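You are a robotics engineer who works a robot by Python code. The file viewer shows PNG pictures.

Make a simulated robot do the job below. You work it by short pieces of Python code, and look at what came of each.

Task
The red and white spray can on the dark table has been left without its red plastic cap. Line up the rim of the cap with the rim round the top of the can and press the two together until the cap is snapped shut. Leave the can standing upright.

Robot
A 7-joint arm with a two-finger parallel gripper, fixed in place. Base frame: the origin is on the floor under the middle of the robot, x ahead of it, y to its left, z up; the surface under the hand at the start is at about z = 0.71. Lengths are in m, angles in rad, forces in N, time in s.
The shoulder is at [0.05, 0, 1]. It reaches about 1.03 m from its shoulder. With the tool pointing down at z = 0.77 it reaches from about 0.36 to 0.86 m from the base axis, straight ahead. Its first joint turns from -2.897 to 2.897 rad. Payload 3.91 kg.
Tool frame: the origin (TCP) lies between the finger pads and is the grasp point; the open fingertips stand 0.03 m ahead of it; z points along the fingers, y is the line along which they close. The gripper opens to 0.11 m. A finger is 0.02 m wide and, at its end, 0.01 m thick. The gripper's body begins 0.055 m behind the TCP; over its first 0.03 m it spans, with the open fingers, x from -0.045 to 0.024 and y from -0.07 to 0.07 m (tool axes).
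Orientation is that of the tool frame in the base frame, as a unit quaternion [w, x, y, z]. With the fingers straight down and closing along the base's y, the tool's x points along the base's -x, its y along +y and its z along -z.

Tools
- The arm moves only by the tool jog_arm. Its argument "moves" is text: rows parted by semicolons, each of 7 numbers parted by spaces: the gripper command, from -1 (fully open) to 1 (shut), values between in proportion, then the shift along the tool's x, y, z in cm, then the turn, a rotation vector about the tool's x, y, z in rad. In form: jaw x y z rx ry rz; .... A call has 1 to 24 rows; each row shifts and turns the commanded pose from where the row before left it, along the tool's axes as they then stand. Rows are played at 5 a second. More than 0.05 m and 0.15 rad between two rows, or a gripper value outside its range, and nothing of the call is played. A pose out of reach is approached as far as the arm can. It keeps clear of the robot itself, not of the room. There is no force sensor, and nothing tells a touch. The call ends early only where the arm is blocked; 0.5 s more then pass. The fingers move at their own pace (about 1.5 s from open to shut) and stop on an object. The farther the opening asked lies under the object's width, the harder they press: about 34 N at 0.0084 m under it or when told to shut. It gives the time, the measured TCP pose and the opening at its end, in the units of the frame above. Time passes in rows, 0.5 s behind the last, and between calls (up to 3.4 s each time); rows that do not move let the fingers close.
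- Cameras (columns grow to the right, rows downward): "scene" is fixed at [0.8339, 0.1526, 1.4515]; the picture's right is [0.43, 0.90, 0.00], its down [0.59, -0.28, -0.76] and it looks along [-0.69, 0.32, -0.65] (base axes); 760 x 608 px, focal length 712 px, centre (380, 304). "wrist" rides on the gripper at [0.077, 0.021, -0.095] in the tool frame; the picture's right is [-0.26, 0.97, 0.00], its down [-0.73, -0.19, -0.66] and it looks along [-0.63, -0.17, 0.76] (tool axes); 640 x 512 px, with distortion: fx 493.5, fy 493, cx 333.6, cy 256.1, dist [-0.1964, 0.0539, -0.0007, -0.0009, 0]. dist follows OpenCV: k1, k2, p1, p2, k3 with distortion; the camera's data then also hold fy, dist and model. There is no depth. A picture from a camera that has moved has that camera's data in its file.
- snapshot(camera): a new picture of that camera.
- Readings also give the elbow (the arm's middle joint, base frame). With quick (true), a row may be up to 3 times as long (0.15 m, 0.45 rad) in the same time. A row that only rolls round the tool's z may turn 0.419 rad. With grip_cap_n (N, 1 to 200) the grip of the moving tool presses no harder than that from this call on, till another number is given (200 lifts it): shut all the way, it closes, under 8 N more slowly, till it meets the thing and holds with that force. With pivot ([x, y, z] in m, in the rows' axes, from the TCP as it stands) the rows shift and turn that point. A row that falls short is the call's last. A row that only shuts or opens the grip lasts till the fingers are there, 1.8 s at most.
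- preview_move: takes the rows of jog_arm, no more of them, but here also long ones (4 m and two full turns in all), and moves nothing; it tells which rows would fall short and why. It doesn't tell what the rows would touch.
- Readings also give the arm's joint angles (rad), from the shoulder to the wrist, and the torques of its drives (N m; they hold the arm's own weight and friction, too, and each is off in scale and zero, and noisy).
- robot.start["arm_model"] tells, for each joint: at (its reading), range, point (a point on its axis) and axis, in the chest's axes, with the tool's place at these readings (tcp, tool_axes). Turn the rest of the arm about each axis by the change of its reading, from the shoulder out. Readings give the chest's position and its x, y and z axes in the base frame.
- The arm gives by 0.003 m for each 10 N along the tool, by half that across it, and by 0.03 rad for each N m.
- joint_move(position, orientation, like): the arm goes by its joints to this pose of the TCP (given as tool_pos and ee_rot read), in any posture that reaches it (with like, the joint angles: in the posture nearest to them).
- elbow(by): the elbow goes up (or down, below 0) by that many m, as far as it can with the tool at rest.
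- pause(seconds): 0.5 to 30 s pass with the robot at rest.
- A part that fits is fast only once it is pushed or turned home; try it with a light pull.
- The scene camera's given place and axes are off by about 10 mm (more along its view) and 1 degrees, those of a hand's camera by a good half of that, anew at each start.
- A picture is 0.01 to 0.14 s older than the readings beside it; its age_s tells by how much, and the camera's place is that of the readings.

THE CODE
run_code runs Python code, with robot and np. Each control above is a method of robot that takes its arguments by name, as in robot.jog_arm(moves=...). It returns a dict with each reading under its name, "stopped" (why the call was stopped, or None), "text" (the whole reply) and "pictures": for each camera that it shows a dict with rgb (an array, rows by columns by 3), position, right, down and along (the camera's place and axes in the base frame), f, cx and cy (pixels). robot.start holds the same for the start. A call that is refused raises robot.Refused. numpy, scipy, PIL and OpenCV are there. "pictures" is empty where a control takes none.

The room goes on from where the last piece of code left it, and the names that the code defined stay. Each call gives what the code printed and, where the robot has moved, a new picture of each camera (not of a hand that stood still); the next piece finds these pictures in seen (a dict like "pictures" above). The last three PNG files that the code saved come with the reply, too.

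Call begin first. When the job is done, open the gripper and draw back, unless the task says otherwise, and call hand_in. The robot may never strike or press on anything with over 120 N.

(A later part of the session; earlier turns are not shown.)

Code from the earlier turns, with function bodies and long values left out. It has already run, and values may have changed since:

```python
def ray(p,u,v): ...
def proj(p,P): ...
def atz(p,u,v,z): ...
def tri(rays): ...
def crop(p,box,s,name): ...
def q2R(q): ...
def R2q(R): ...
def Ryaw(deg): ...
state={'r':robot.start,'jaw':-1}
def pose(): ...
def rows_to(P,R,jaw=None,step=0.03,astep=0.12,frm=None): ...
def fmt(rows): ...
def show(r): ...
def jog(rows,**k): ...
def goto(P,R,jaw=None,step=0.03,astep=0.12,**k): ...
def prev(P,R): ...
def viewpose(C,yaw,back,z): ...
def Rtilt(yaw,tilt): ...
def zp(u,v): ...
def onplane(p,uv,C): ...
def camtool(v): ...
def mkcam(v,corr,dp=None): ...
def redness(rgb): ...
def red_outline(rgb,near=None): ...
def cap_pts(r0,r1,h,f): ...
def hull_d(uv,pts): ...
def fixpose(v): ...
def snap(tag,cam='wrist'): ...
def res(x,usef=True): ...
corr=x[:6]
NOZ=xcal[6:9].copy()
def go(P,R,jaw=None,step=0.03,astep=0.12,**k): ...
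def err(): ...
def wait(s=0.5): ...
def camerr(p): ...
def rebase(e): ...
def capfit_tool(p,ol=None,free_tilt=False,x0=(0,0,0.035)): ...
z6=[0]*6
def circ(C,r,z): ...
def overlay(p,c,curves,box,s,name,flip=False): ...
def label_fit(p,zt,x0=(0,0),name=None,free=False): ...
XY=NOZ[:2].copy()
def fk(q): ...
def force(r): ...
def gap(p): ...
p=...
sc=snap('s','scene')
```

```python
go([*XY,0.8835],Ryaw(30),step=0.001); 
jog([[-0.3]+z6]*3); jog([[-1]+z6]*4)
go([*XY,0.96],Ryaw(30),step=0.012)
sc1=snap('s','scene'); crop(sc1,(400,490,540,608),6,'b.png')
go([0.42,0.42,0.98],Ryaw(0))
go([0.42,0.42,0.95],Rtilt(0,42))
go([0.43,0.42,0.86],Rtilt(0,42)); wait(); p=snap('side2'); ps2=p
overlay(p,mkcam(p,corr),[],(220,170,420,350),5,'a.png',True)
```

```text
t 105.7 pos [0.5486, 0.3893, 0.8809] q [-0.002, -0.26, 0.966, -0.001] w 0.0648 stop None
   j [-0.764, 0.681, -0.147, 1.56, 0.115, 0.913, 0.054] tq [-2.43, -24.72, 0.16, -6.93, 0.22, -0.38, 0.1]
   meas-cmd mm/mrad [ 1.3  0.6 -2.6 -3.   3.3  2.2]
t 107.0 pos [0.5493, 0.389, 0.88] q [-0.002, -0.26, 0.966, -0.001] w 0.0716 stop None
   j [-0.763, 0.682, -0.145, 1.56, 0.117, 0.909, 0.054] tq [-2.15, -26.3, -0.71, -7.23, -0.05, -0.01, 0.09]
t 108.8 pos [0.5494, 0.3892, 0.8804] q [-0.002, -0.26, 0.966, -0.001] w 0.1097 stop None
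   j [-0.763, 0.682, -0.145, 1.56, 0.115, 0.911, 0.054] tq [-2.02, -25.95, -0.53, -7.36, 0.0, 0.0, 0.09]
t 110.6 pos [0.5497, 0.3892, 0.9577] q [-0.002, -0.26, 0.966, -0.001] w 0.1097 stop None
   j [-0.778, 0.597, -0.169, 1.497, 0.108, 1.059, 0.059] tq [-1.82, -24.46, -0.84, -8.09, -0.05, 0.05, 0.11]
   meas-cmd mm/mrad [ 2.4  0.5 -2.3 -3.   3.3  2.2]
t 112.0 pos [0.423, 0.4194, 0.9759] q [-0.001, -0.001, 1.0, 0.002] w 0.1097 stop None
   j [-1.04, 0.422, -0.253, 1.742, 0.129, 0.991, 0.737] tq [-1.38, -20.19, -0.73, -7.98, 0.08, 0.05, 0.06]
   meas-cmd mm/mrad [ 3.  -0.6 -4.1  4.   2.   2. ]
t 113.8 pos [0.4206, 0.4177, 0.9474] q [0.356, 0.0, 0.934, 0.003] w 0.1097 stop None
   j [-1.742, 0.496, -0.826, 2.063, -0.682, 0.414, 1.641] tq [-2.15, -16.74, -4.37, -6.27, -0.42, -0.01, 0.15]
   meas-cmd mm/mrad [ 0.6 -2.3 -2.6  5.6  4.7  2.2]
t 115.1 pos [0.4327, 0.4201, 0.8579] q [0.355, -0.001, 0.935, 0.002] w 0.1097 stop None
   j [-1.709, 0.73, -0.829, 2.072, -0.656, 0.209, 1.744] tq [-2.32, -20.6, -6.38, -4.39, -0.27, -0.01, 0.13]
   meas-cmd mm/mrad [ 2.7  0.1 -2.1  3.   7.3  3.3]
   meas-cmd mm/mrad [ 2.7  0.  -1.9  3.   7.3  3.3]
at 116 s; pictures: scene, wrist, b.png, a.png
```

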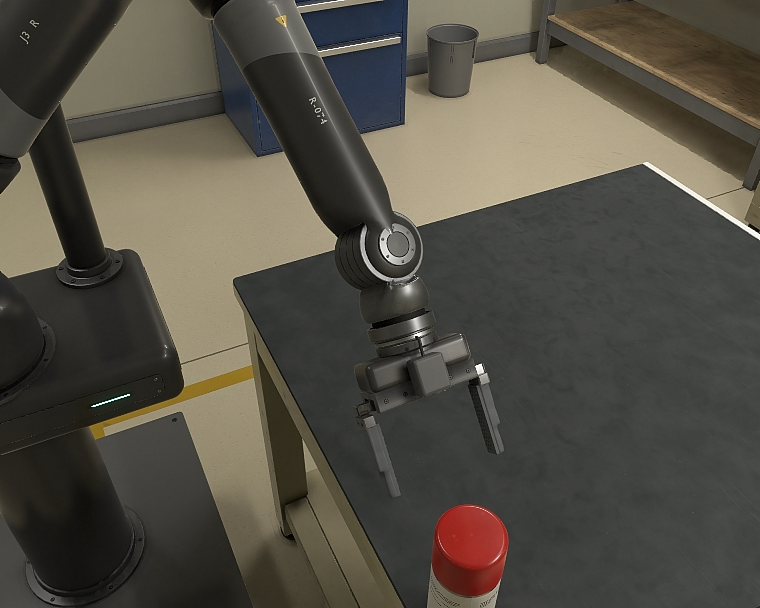

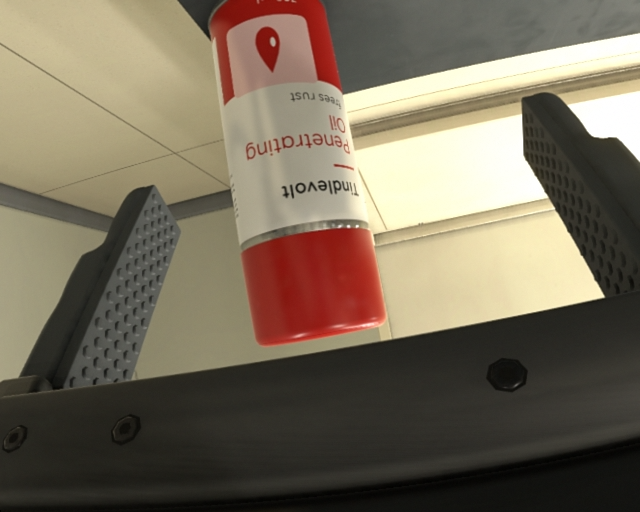

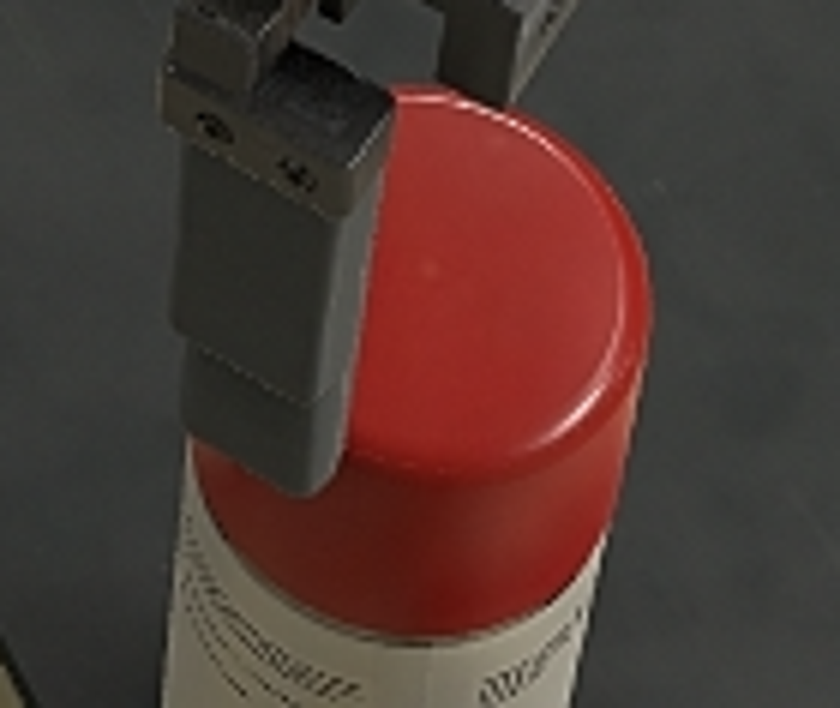

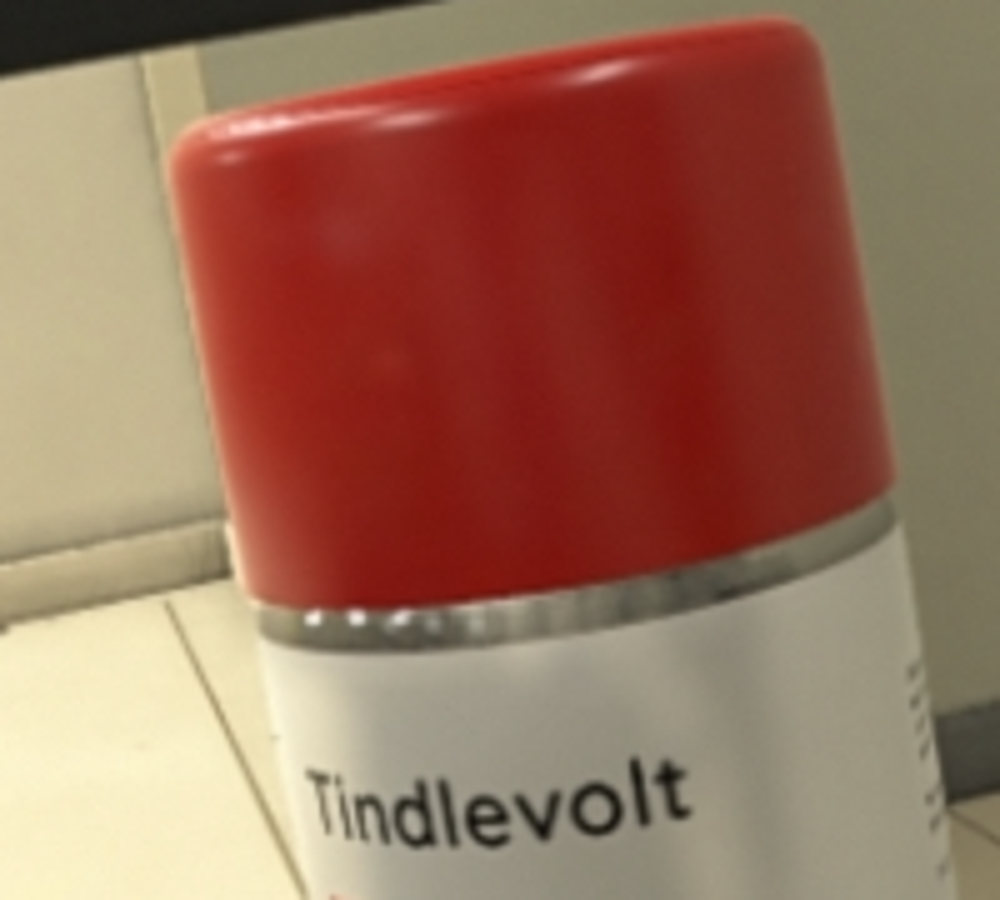

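```python
rebase([1.5,0,-2.5,1,3,2])
go([0.42,0.42,0.97],Rtilt(0,42))
go([0.45,0.40,0.99],Ryaw(30))
jog([[1]+z6]*3)
go([NOZ[0],NOZ[1],0.96],Ryaw(30),step=0.015); wait(); p=snap('top1'); camerr(p)
go([NOZ[0],NOZ[1],0.935],Ryaw(30),step=0.008); wait(); p=snap('top2'); camerr(p); force(state['r'])
```

```text
t 116.7 pos [0.4186, 0.4197, 0.9677] q [0.36, 0.003, 0.933, 0.001] w 0.1097 stop None
   j [-1.765, 0.466, -0.845, 2.046, -0.663, 0.463, 1.607] tq [-2.13, -15.73, -4.15, -6.73, -0.47, 0.02, 0.16]
   meas-cmd mm/mrad [-1.4 -0.3 -2.3  4.  -3.5 -4.9]
t 118.7 pos [0.4499, 0.4016, 0.9891] q [0.0, -0.257, 0.966, 0.001] w 0.1097 stop None
   j [-0.932, 0.415, -0.187, 1.71, 0.089, 1.023, 0.194] tq [-2.55, -20.87, -0.3, -7.98, 0.06, -0.02, 0.12]
   meas-cmd mm/mrad [-0.1  1.6 -0.9  1.9  0.5 -3.6]
t 122.5 pos [0.4502, 0.4011, 0.9887] q [-0.001, -0.257, 0.966, 0.001] w 0.0 stop None
   j [-0.929, 0.415, -0.185, 1.71, 0.089, 1.023, 0.192] tq [-2.09, -21.2, -0.47, -7.85, -0.04, -0.06, 0.09]
t 124.5 pos [0.5489, 0.3873, 0.9594] q [-0.001, -0.257, 0.966, 0.001] w 0.0 stop None
   j [-0.784, 0.586, -0.18, 1.508, 0.117, 1.056, 0.054] tq [-2.49, -25.21, -0.97, -7.66, -0.1, -0.09, 0.15]
   meas-cmd mm/mrad [ 1.6 -1.4 -0.6  1.4  2.5 -3.6]
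   meas-cmd mm/mrad [ 1.3 -1.3 -0.6  1.4  2.5 -3.6]
   cam-cmd mm/mrad [-0.7 -1.3  0.3  0.9 -0.9 -3. ]
t 126.2 pos [0.5473, 0.3874, 0.9334] q [-0.001, -0.257, 0.966, 0.001] w 0.0 stop None
   j [-0.782, 0.614, -0.173, 1.532, 0.12, 1.004, 0.054] tq [-1.87, -25.32, -0.86, -7.54, 0.01, -0.08, 0.08]
   meas-cmd mm/mrad [ 0.  -1.3 -1.6  1.4  2.5 -3.6]
   meas-cmd mm/mrad [-0.1 -1.3 -1.4  1.4  2.5 -3.6]
   cam-cmd mm/mrad [-1.3 -0.2 -1.6  1.   0.8 -1.6]
   fk [0.548  0.3872 0.9346] F on world [ 1.1  0.6 -0.8] fz only -0.4
at 127 s; pictures: scene, wrist
```

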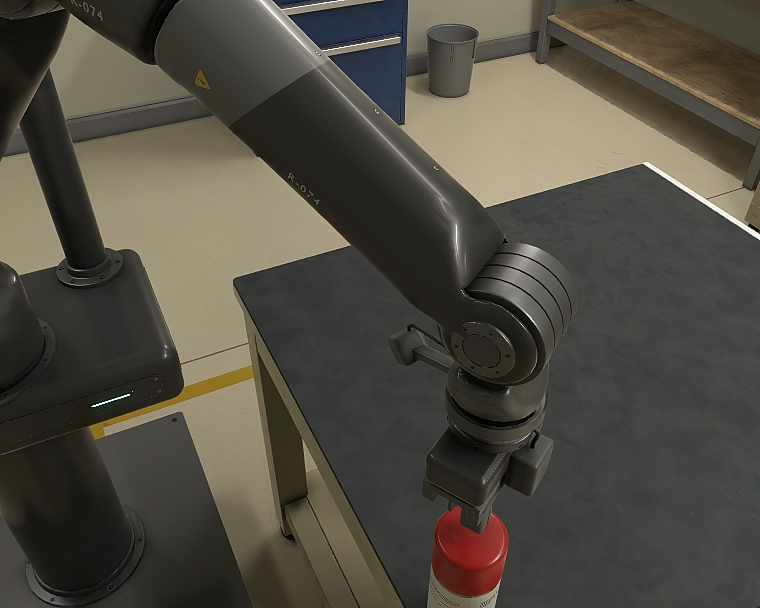

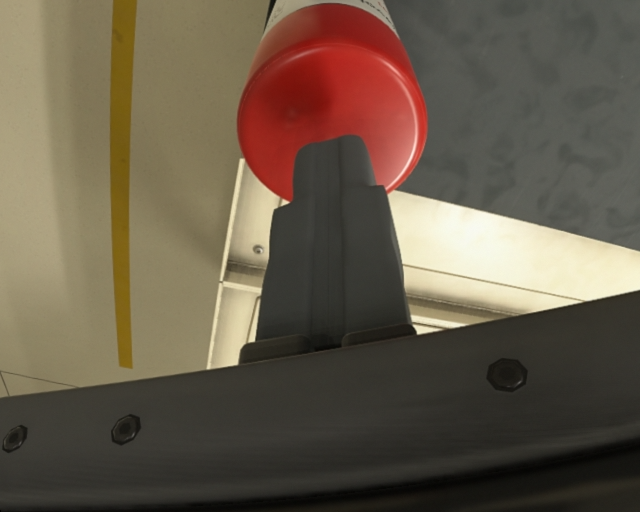

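```python
def cap_ol(p):
    o=red_outline(p['rgb']); return o[(o[:,1]>3)&~((o[:,0]>280)&(o[:,0]<396)&(o[:,1]>120))]
xx,e=capfit_tool(p,cap_ol(p),x0=(0,0,0.09)); print(xx,e)
XY2=NOZ[:2]+(Ryaw(30)@np.array([xx[0],xx[1],0]))[:2]; print(XY2)
go([*XY2,0.924],Ryaw(30),step=0.004); wait(); force(state['r']); p=snap('top3'); print(capfit_tool(p,cap_ol(p),x0=(0,0,0.08)))
for z in (0.920,0.917,0.914,0.911):
    go([*XY2,z],Ryaw(30),step=0.0015); wait(); fz=force(state['r'])
    if abs(fz)>7: break
p=snap('top4'); print(capfit_tool(p,cap_ol(p),x0=(0,0,0.08)))
sc=snap('s','scene'); crop(sc,(400,490,540,608),6,'b.png'); crop(p,(220,0,460,140),5,'a.png')
```

```text
[ 0.00022543 -0.00102686  0.09210801] 0.26092771239779516
[0.54758725 0.3877082 ]
t 127.8 pos [0.5467, 0.3868, 0.9221] q [-0.001, -0.257, 0.966, 0.001] w 0.0 stop None
   j [-0.78, 0.625, -0.171, 1.545, 0.122, 0.981, 0.052] tq [-2.0, -25.6, -0.62, -7.16, -0.04, -0.1, 0.11]
   meas-cmd mm/mrad [-0.9 -0.9 -1.9  1.4  2.5 -3.6]
   meas-cmd mm/mrad [-1.3 -1.  -2.   1.4  2.5 -3.6]
   fk [0.5467 0.3867 0.9226] F on world [ 0.4  0.1 -0.5] fz only -0.4
(array([-0.00122084, -0.0007877 ,  0.08071518]), np.float64(1.202863689552498))
t 129.3 pos [0.5481, 0.3866, 0.9199] q [-0.001, -0.257, 0.966, 0.001] w 0.0 stop None
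   j [-0.778, 0.63, -0.169, 1.545, 0.122, 0.977, 0.051] tq [-1.77, -25.71, -0.93, -7.47, -0.04, -0.04, 0.08]
   meas-cmd mm/mrad [ 0.5 -1.1 -0.1  1.4  2.5 -3.6]
   meas-cmd mm/mrad [ 0.6 -1.3 -0.1  1.4  2.5 -3.6]
   fk [0.5475 0.387  0.9197] F on world [ 0.4  0.3 -0.7] fz only -0.5
t 130.6 pos [0.5472, 0.3881, 0.9177] q [-0.001, -0.257, 0.966, 0.001] w 0.0 stop None
   j [-0.78, 0.632, -0.169, 1.548, 0.122, 0.97, 0.052] tq [-1.85, -25.04, -0.59, -7.5, -0.02, -0.08, 0.09]
   meas-cmd mm/mrad [-0.4  0.4  0.7  1.4  2.5 -3.6]
   meas-cmd mm/mrad [-0.5  0.3  0.7  1.4  2.5 -3.6]
   fk [0.5466 0.3877 0.9174] F on world [ 0.8  0.3 -0.9] fz only -0.6
t 132.0 pos [0.5477, 0.387, 0.9156] q [0.0, -0.257, 0.966, 0.001] w 0.0 stop None
   j [-0.778, 0.634, -0.169, 1.55, 0.122, 0.967, 0.051] tq [-2.47, -24.11, -0.43, -6.28, -0.03, -0.02, 0.15]
   meas-cmd mm/mrad [ 0.1 -0.7  1.6  1.9  0.5 -3.6]
   meas-cmd mm/mrad [ 0.  -0.7  1.6  1.9  0.5 -3.6]
   fk [0.5475 0.3866 0.9155] F on world [ 0.2  0.4 -3.7] fz only -3.6
t 133.2 pos [0.5476, 0.3872, 0.9155] q [0.0, -0.257, 0.966, 0.001] w 0.0 stop None
   j [-0.778, 0.634, -0.168, 1.55, 0.122, 0.965, 0.052] tq [-3.55, -19.95, 0.29, -4.55, 0.23, -0.14, 0.17]
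   meas-cmd mm/mrad [ 0.  -0.5  4.5  1.9  0.5 -3.6]
   meas-cmd mm/mrad [ 0.  -0.5  4.5  0.   0.  -3.6]
   fk [0.5479 0.3868 0.9155] F on world [ 0.1  1.8 -9.8] fz only -9.3
(array([-0.00015167, -0.00036441,  0.07348334]), np.float64(2.092626250085027))
at 134 s; pictures: scene, wrist, b.png, a.png
```

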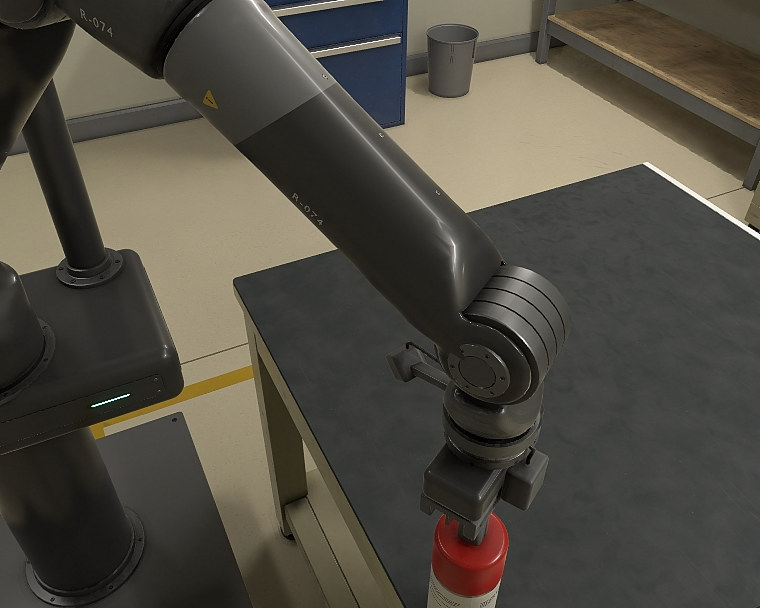

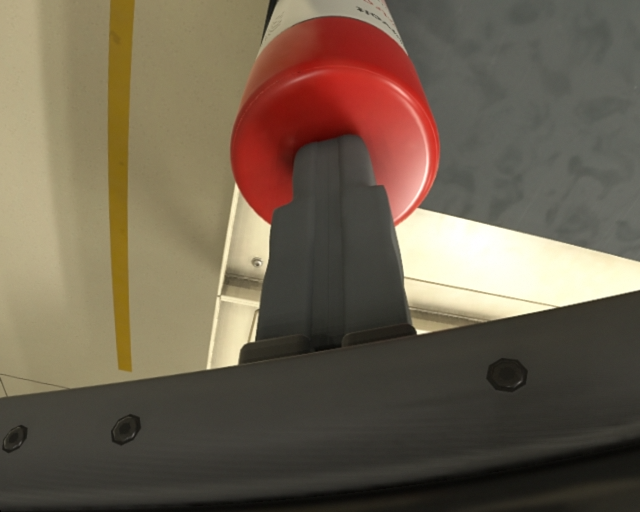

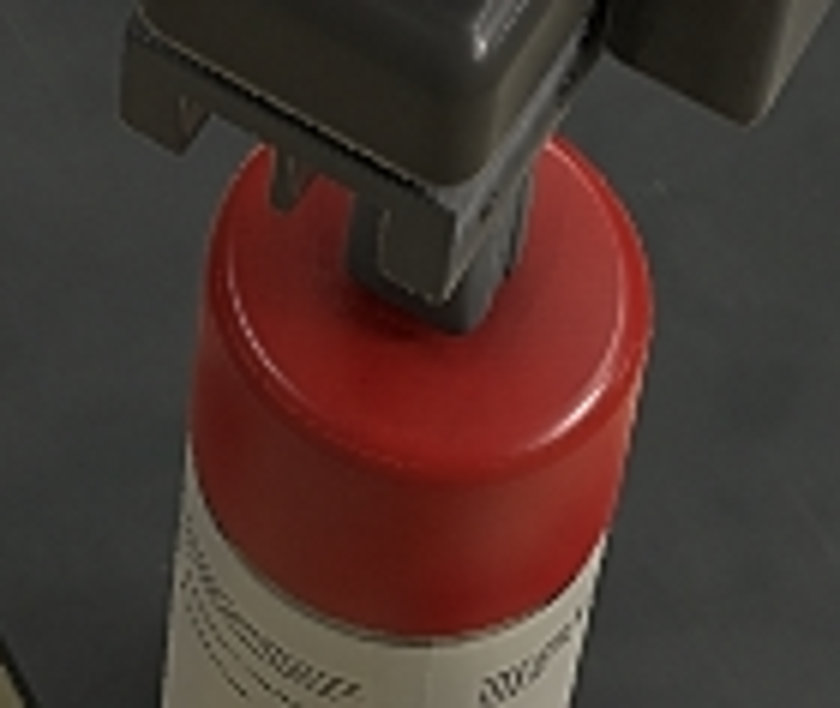

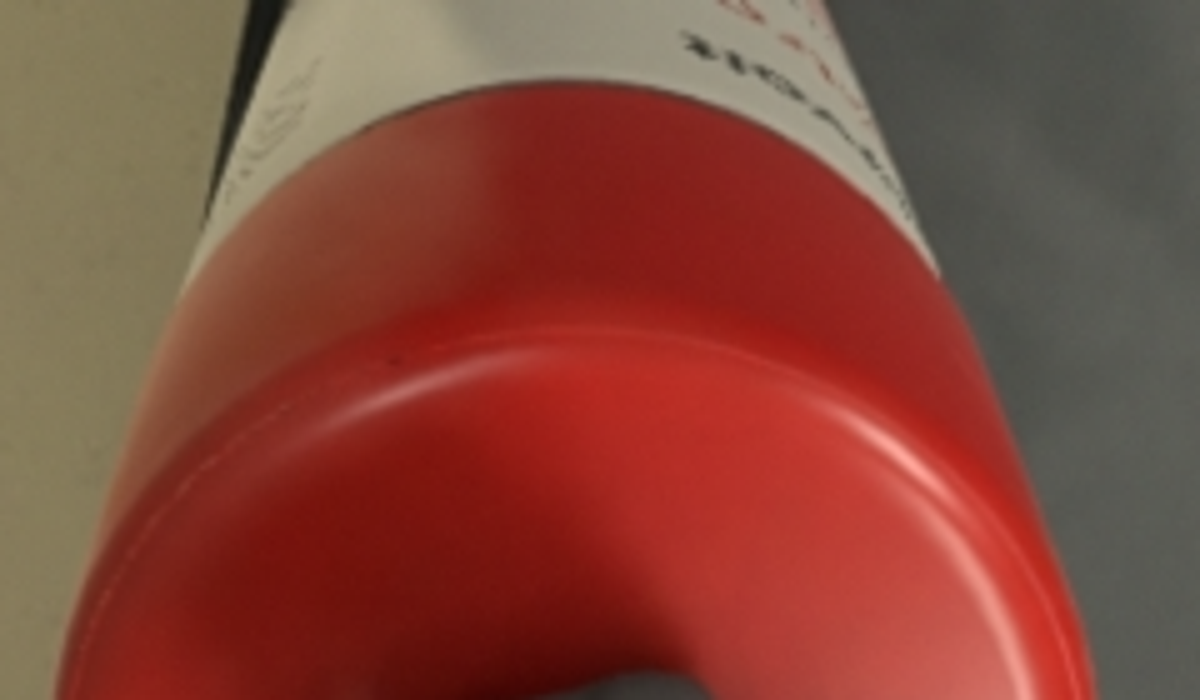

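```python
for z in (0.907,0.903,0.900,0.897,0.895):
    go([*XY2,z],Ryaw(30),step=0.0015); e=wait(); fz=force(state['r'])
    if abs(fz)>47 or np.linalg.norm(e[:2])>0.004 or np.linalg.norm(e[3:5])>0.03: break
p=snap('top5'); sc=snap('s','scene'); crop(sc,(400,490,540,608),6,'b.png'); crop(p,(220,0,460,140),5,'a.png')
go([*XY2,0.911],Ryaw(30),step=0.002); wait(); force(state['r'])
go([*XY2,0.922],Ryaw(30),step=0.002)
```

```text
t 134.6 pos [0.5476, 0.3873, 0.9154] q [0.001, -0.257, 0.966, 0.0] w 0.0 stop None
   j [-0.778, 0.635, -0.168, 1.55, 0.122, 0.963, 0.054] tq [-2.87, -12.72, 1.33, -1.94, 0.36, -0.68, 0.11]
   meas-cmd mm/mrad [ 0.  -0.4  8.4  0.5 -1.9 -3.6]
   meas-cmd mm/mrad [ 0.  -0.4  8.3  0.5 -1.9 -3.6]
   fk [0.5475 0.3872 0.9148] F on world [  1.7   3.3 -20.3] fz only -19.0
t 135.9 pos [0.5478, 0.3871, 0.9153] q [0.001, -0.257, 0.966, 0.002] w 0.0 stop None
   j [-0.777, 0.635, -0.168, 1.55, 0.124, 0.963, 0.051] tq [-1.25, -9.25, 0.39, 0.42, -0.02, -0.83, 0.07]
   meas-cmd mm/mrad [ 0.2 -0.6 12.3  4.4 -0.9 -3.6]
   meas-cmd mm/mrad [ 0.2 -0.6 12.3  4.4 -0.9 -1.6]
   fk [0.5473 0.3881 0.9147] F on world [  3.2   1.5 -26. ] fz only -24.7
t 137.1 pos [0.5476, 0.3871, 0.9152] q [0.003, -0.258, 0.966, 0.003] w 0.0 stop None
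   j [-0.777, 0.634, -0.166, 1.552, 0.122, 0.96, 0.051] tq [-2.91, -6.66, 0.81, 2.55, 0.01, -0.46, 0.15]
   meas-cmd mm/mrad [ 0.  -0.6 15.2  7.3 -4.2 -1.6]
   meas-cmd mm/mrad [ 0.  -0.6 15.2  5.4 -4.8 -1.6]
   fk [0.5475 0.3876 0.9146] F on world [  1.5   1.9 -30.5] fz only -29.6
t 138.4 pos [0.5478, 0.3874, 0.9152] q [0.002, -0.257, 0.966, 0.001] w 0.0 stop None
   j [-0.777, 0.637, -0.166, 1.548, 0.122, 0.962, 0.052] tq [-3.36, -1.47, 1.77, 3.19, 0.33, -1.35, 0.13]
   meas-cmd mm/mrad [ 0.2 -0.3 18.2  3.  -3.3 -3.6]
   meas-cmd mm/mrad [ 0.3 -0.2 18.2  3.  -3.3 -3.6]
   fk [0.5488 0.387  0.9142] F on world [  4.1   5.  -38.7] fz only -36.4
t 139.5 pos [0.5478, 0.3874, 0.9151] q [0.003, -0.257, 0.966, 0.002] w 0.0 stop None
   j [-0.777, 0.635, -0.166, 1.55, 0.122, 0.96, 0.052] tq [-2.07, 1.05, 1.74, 5.77, 0.24, -1.18, 0.06]
   meas-cmd mm/mrad [ 0.2 -0.3 20.1  5.4 -4.8 -3.6]
   meas-cmd mm/mrad [ 0.2 -0.3 20.1  5.4 -4.8 -3.6]
   fk [0.548  0.3881 0.9147] F on world [  3.7   3.8 -42.8] fz only -40.9
t 142.0 pos [0.548, 0.388, 0.915] q [0.0, -0.258, 0.966, 0.0] w 0.0 stop None
   j [-0.777, 0.637, -0.164, 1.546, 0.119, 0.969, 0.054] tq [-2.09, -20.68, 0.11, -5.47, 0.18, -0.36, 0.09]
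   meas-cmd mm/mrad [ 0.4  0.3  4.   0.   0.  -1.6]
   meas-cmd mm/mrad [ 0.4  0.4  4.   1.9  0.5 -1.6]
   fk [0.5478 0.3877 0.9148] F on world [ 1.4  1.7 -9.7] fz only -8.9
t 144.0 pos [0.5469, 0.388, 0.9217] q [0.0, -0.258, 0.966, 0.001] w 0.0 stop None
   j [-0.777, 0.627, -0.164, 1.545, 0.119, 0.979, 0.056] tq [-2.16, -25.37, -0.8, -7.61, -0.07, 0.05, 0.13]
   meas-cmd mm/mrad [-0.7  0.3 -0.3  1.9  0.5 -1.6]
at 144 s; pictures: scene, wrist, b.png, a.png
```

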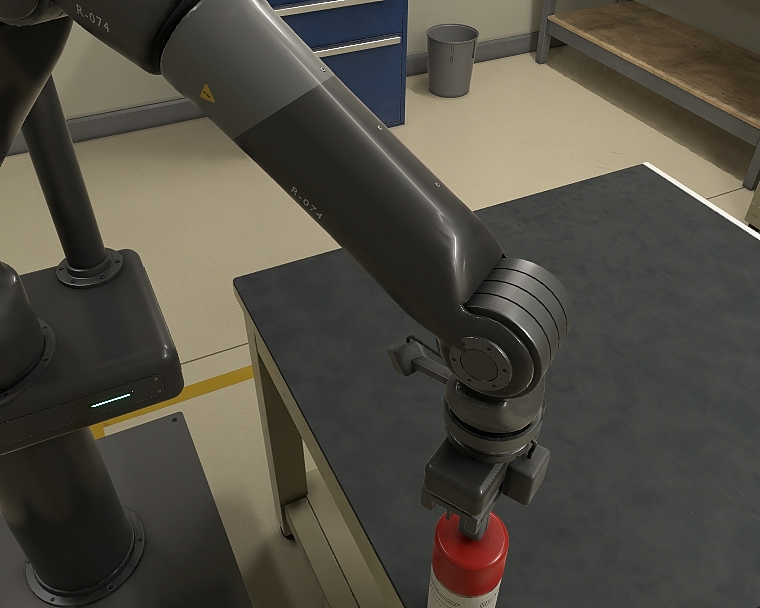

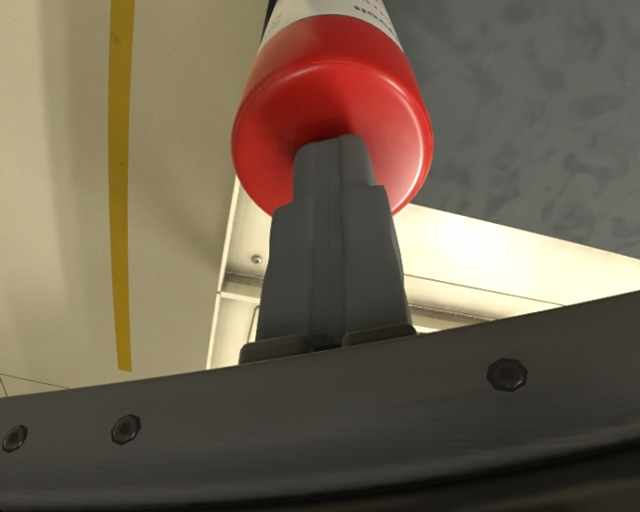

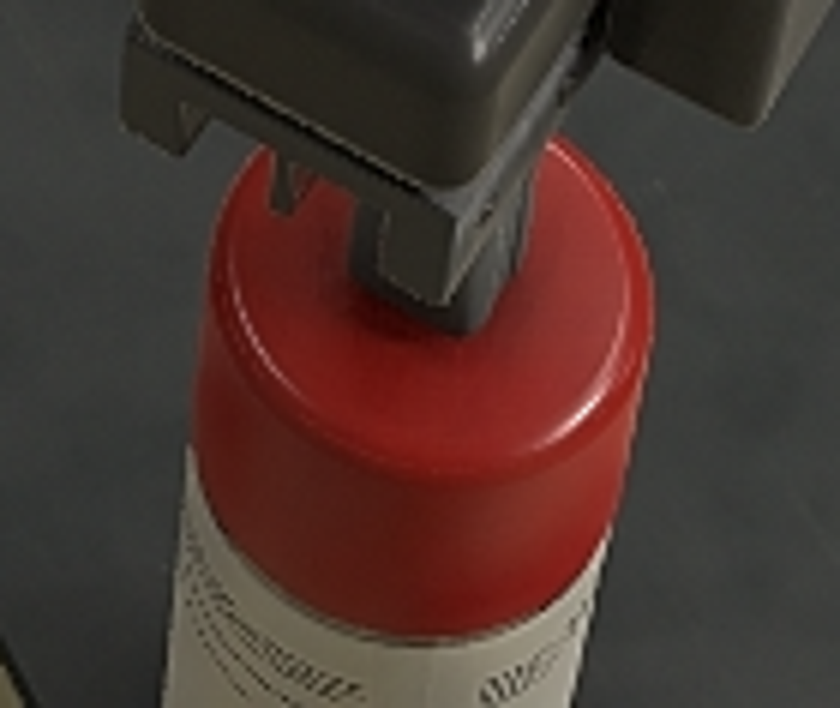

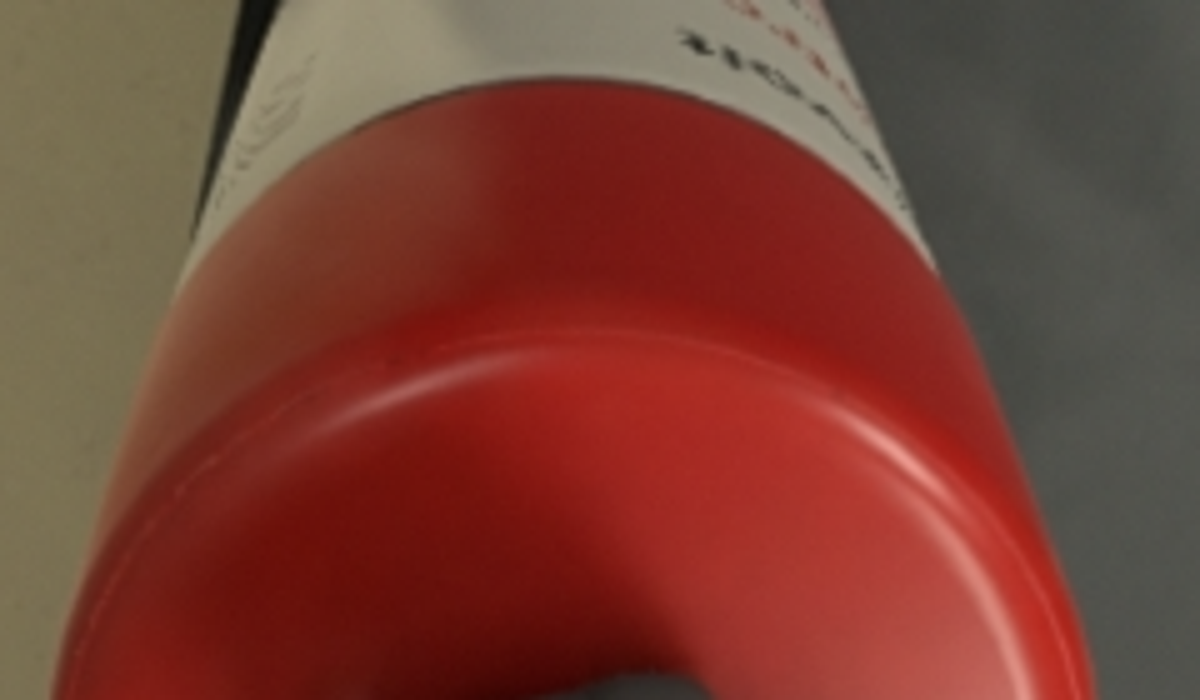

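```python
go([*XY2,0.98],Ryaw(30),step=0.015)
go([0.42,0.42,0.99],Ryaw(0),jaw=-1)
go([0.42,0.42,0.95],Rtilt(0,42))
go([0.43,0.42,0.86],Rtilt(0,42)); wait(); p=snap('side3')
overlay(p,mkcam(p,corr),[],(190,0,420,360),3,'a.png',True)
go([0.40,0.43,0.98],Rtilt(0,30))
go([0.33,0.45,1.05],Ryaw(0)); wait(1.0)
sc=snap('s','scene'); crop(sc,(400,490,540,608),6,'b.png')
```

```text
t 145.3 pos [0.5483, 0.3868, 0.9813] q [0.001, -0.258, 0.966, 0.001] w 0.0 stop None
   j [-0.796, 0.565, -0.197, 1.491, 0.12, 1.096, 0.052] tq [-1.68, -24.47, -0.96, -7.78, -0.07, 0.05, 0.04]
   meas-cmd mm/mrad [ 0.7 -0.9  1.3  2.4 -1.4 -1.6]
t 146.8 pos [0.4193, 0.422, 0.9913] q [-0.001, 0.003, 1.0, 0.001] w 0.0981 stop None
   j [-1.065, 0.41, -0.272, 1.721, 0.127, 1.028, 0.756] tq [-2.32, -21.29, -1.22, -7.63, -0.08, -0.09, 0.12]
   meas-cmd mm/mrad [-0.7  2.   1.3  2.   2.  -6. ]
t 148.9 pos [0.4193, 0.4199, 0.9495] q [0.356, 0.003, 0.934, -0.001] w 0.11 stop None
   j [-1.731, 0.49, -0.808, 2.054, -0.695, 0.436, 1.653] tq [-2.76, -16.64, -3.98, -6.43, -0.3, 0.08, 0.15]
   meas-cmd mm/mrad [-0.7 -0.1 -0.5  0.3  4.7 -6.3]
t 150.3 pos [0.4319, 0.4206, 0.86] q [0.356, 0.003, 0.934, -0.001] w 0.11 stop None
   j [-1.709, 0.721, -0.82, 2.072, -0.677, 0.229, 1.766] tq [-1.6, -20.36, -5.34, -4.36, -0.31, 0.16, 0.07]
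   meas-cmd mm/mrad [ 1.9  0.6  0.   0.3  4.7 -6.3]
   meas-cmd mm/mrad [ 1.9  0.5  0.2  0.3  4.7 -6.3]
t 152.2 pos [0.3986, 0.4306, 0.9804] q [0.261, 0.0, 0.965, 0.001] w 0.11 stop None
   j [-1.501, 0.349, -0.532, 1.97, -0.466, 0.63, 1.37] tq [-2.09, -17.13, -1.9, -7.56, -0.41, -0.16, 0.06]
   meas-cmd mm/mrad [-1.4  0.6  0.4  1.9 -4.7  0.5]
t 153.7 pos [0.3281, 0.4532, 1.05] q [0.0, 0.0, 1.0, -0.001] w 0.11 stop None
   j [-1.269, 0.288, -0.302, 1.74, 0.093, 1.126, 0.941] tq [-1.66, -17.74, -0.76, -8.11, 0.05, -0.03, 0.07]
   meas-cmd mm/mrad [-1.9  3.2  0.  -2.   0.   0. ]
   meas-cmd mm/mrad [-1.7  3.1 -0.2 -2.   0.  -2. ]
at 155 s; pictures: scene, wrist, a.png, b.png
```

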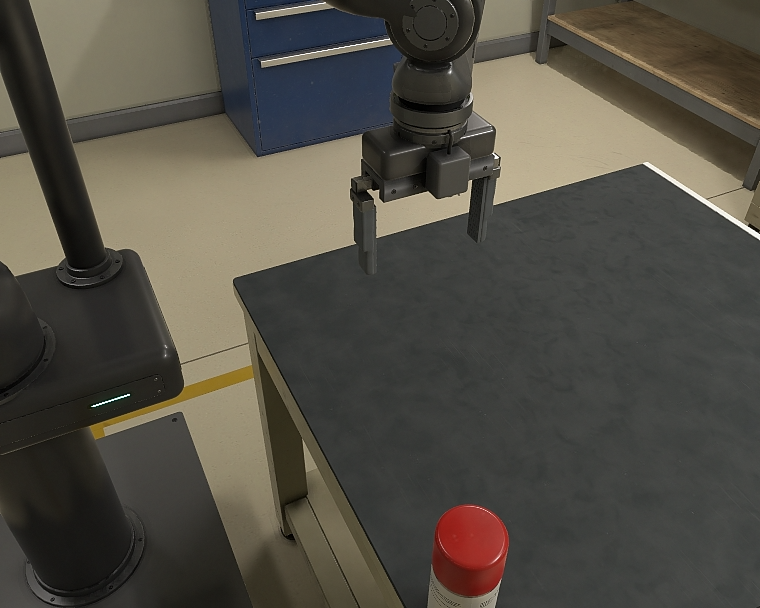

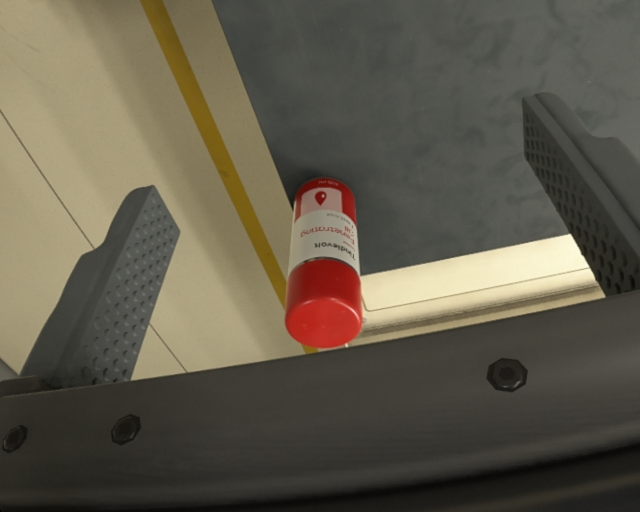

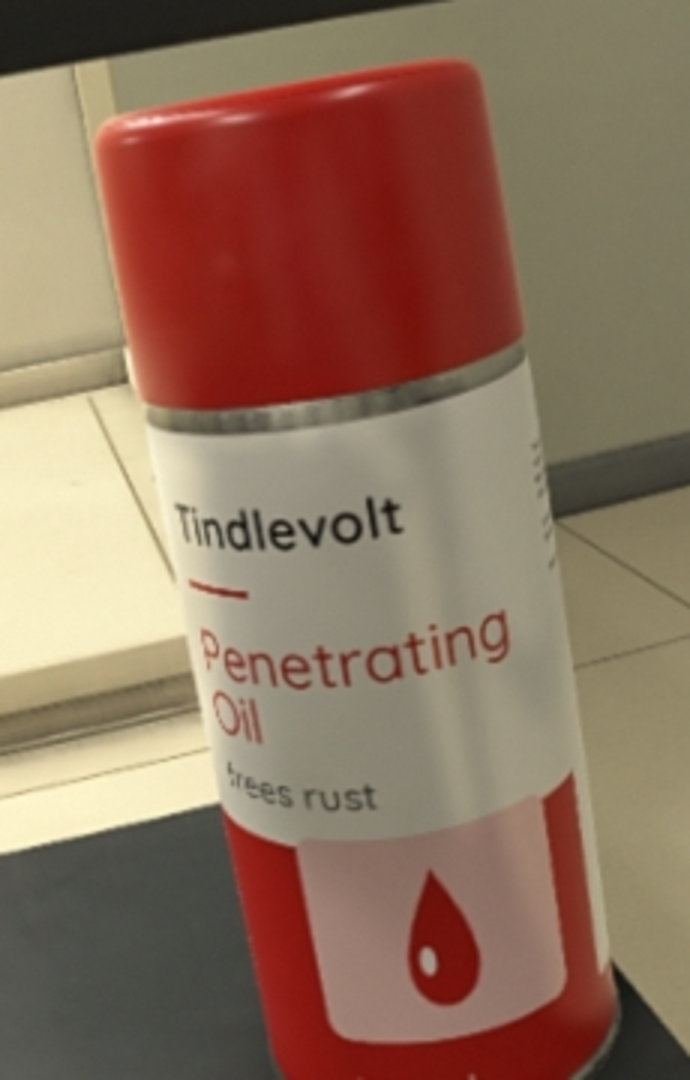

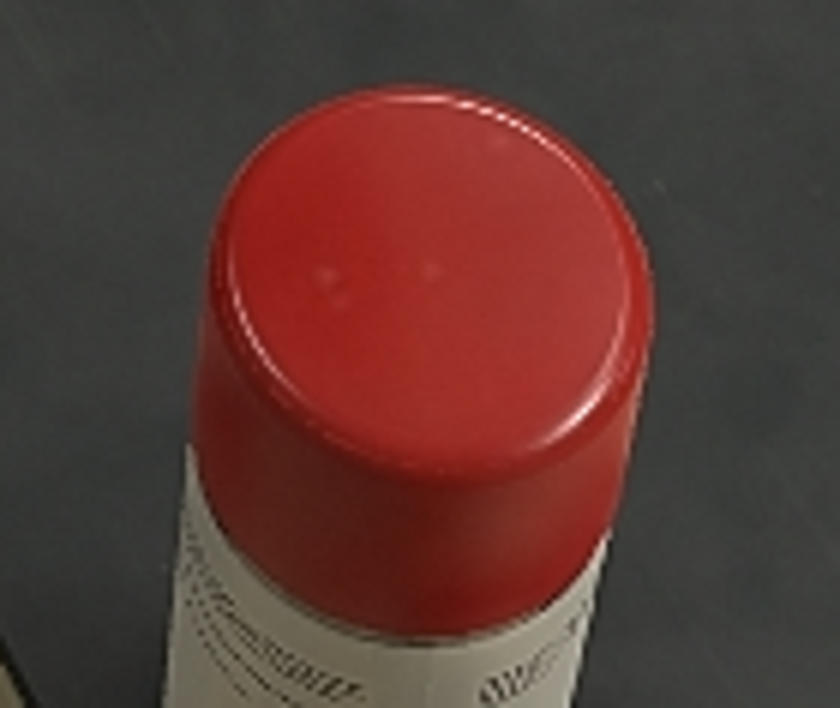

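Request:
hand_in()

```text
Handed in.
```

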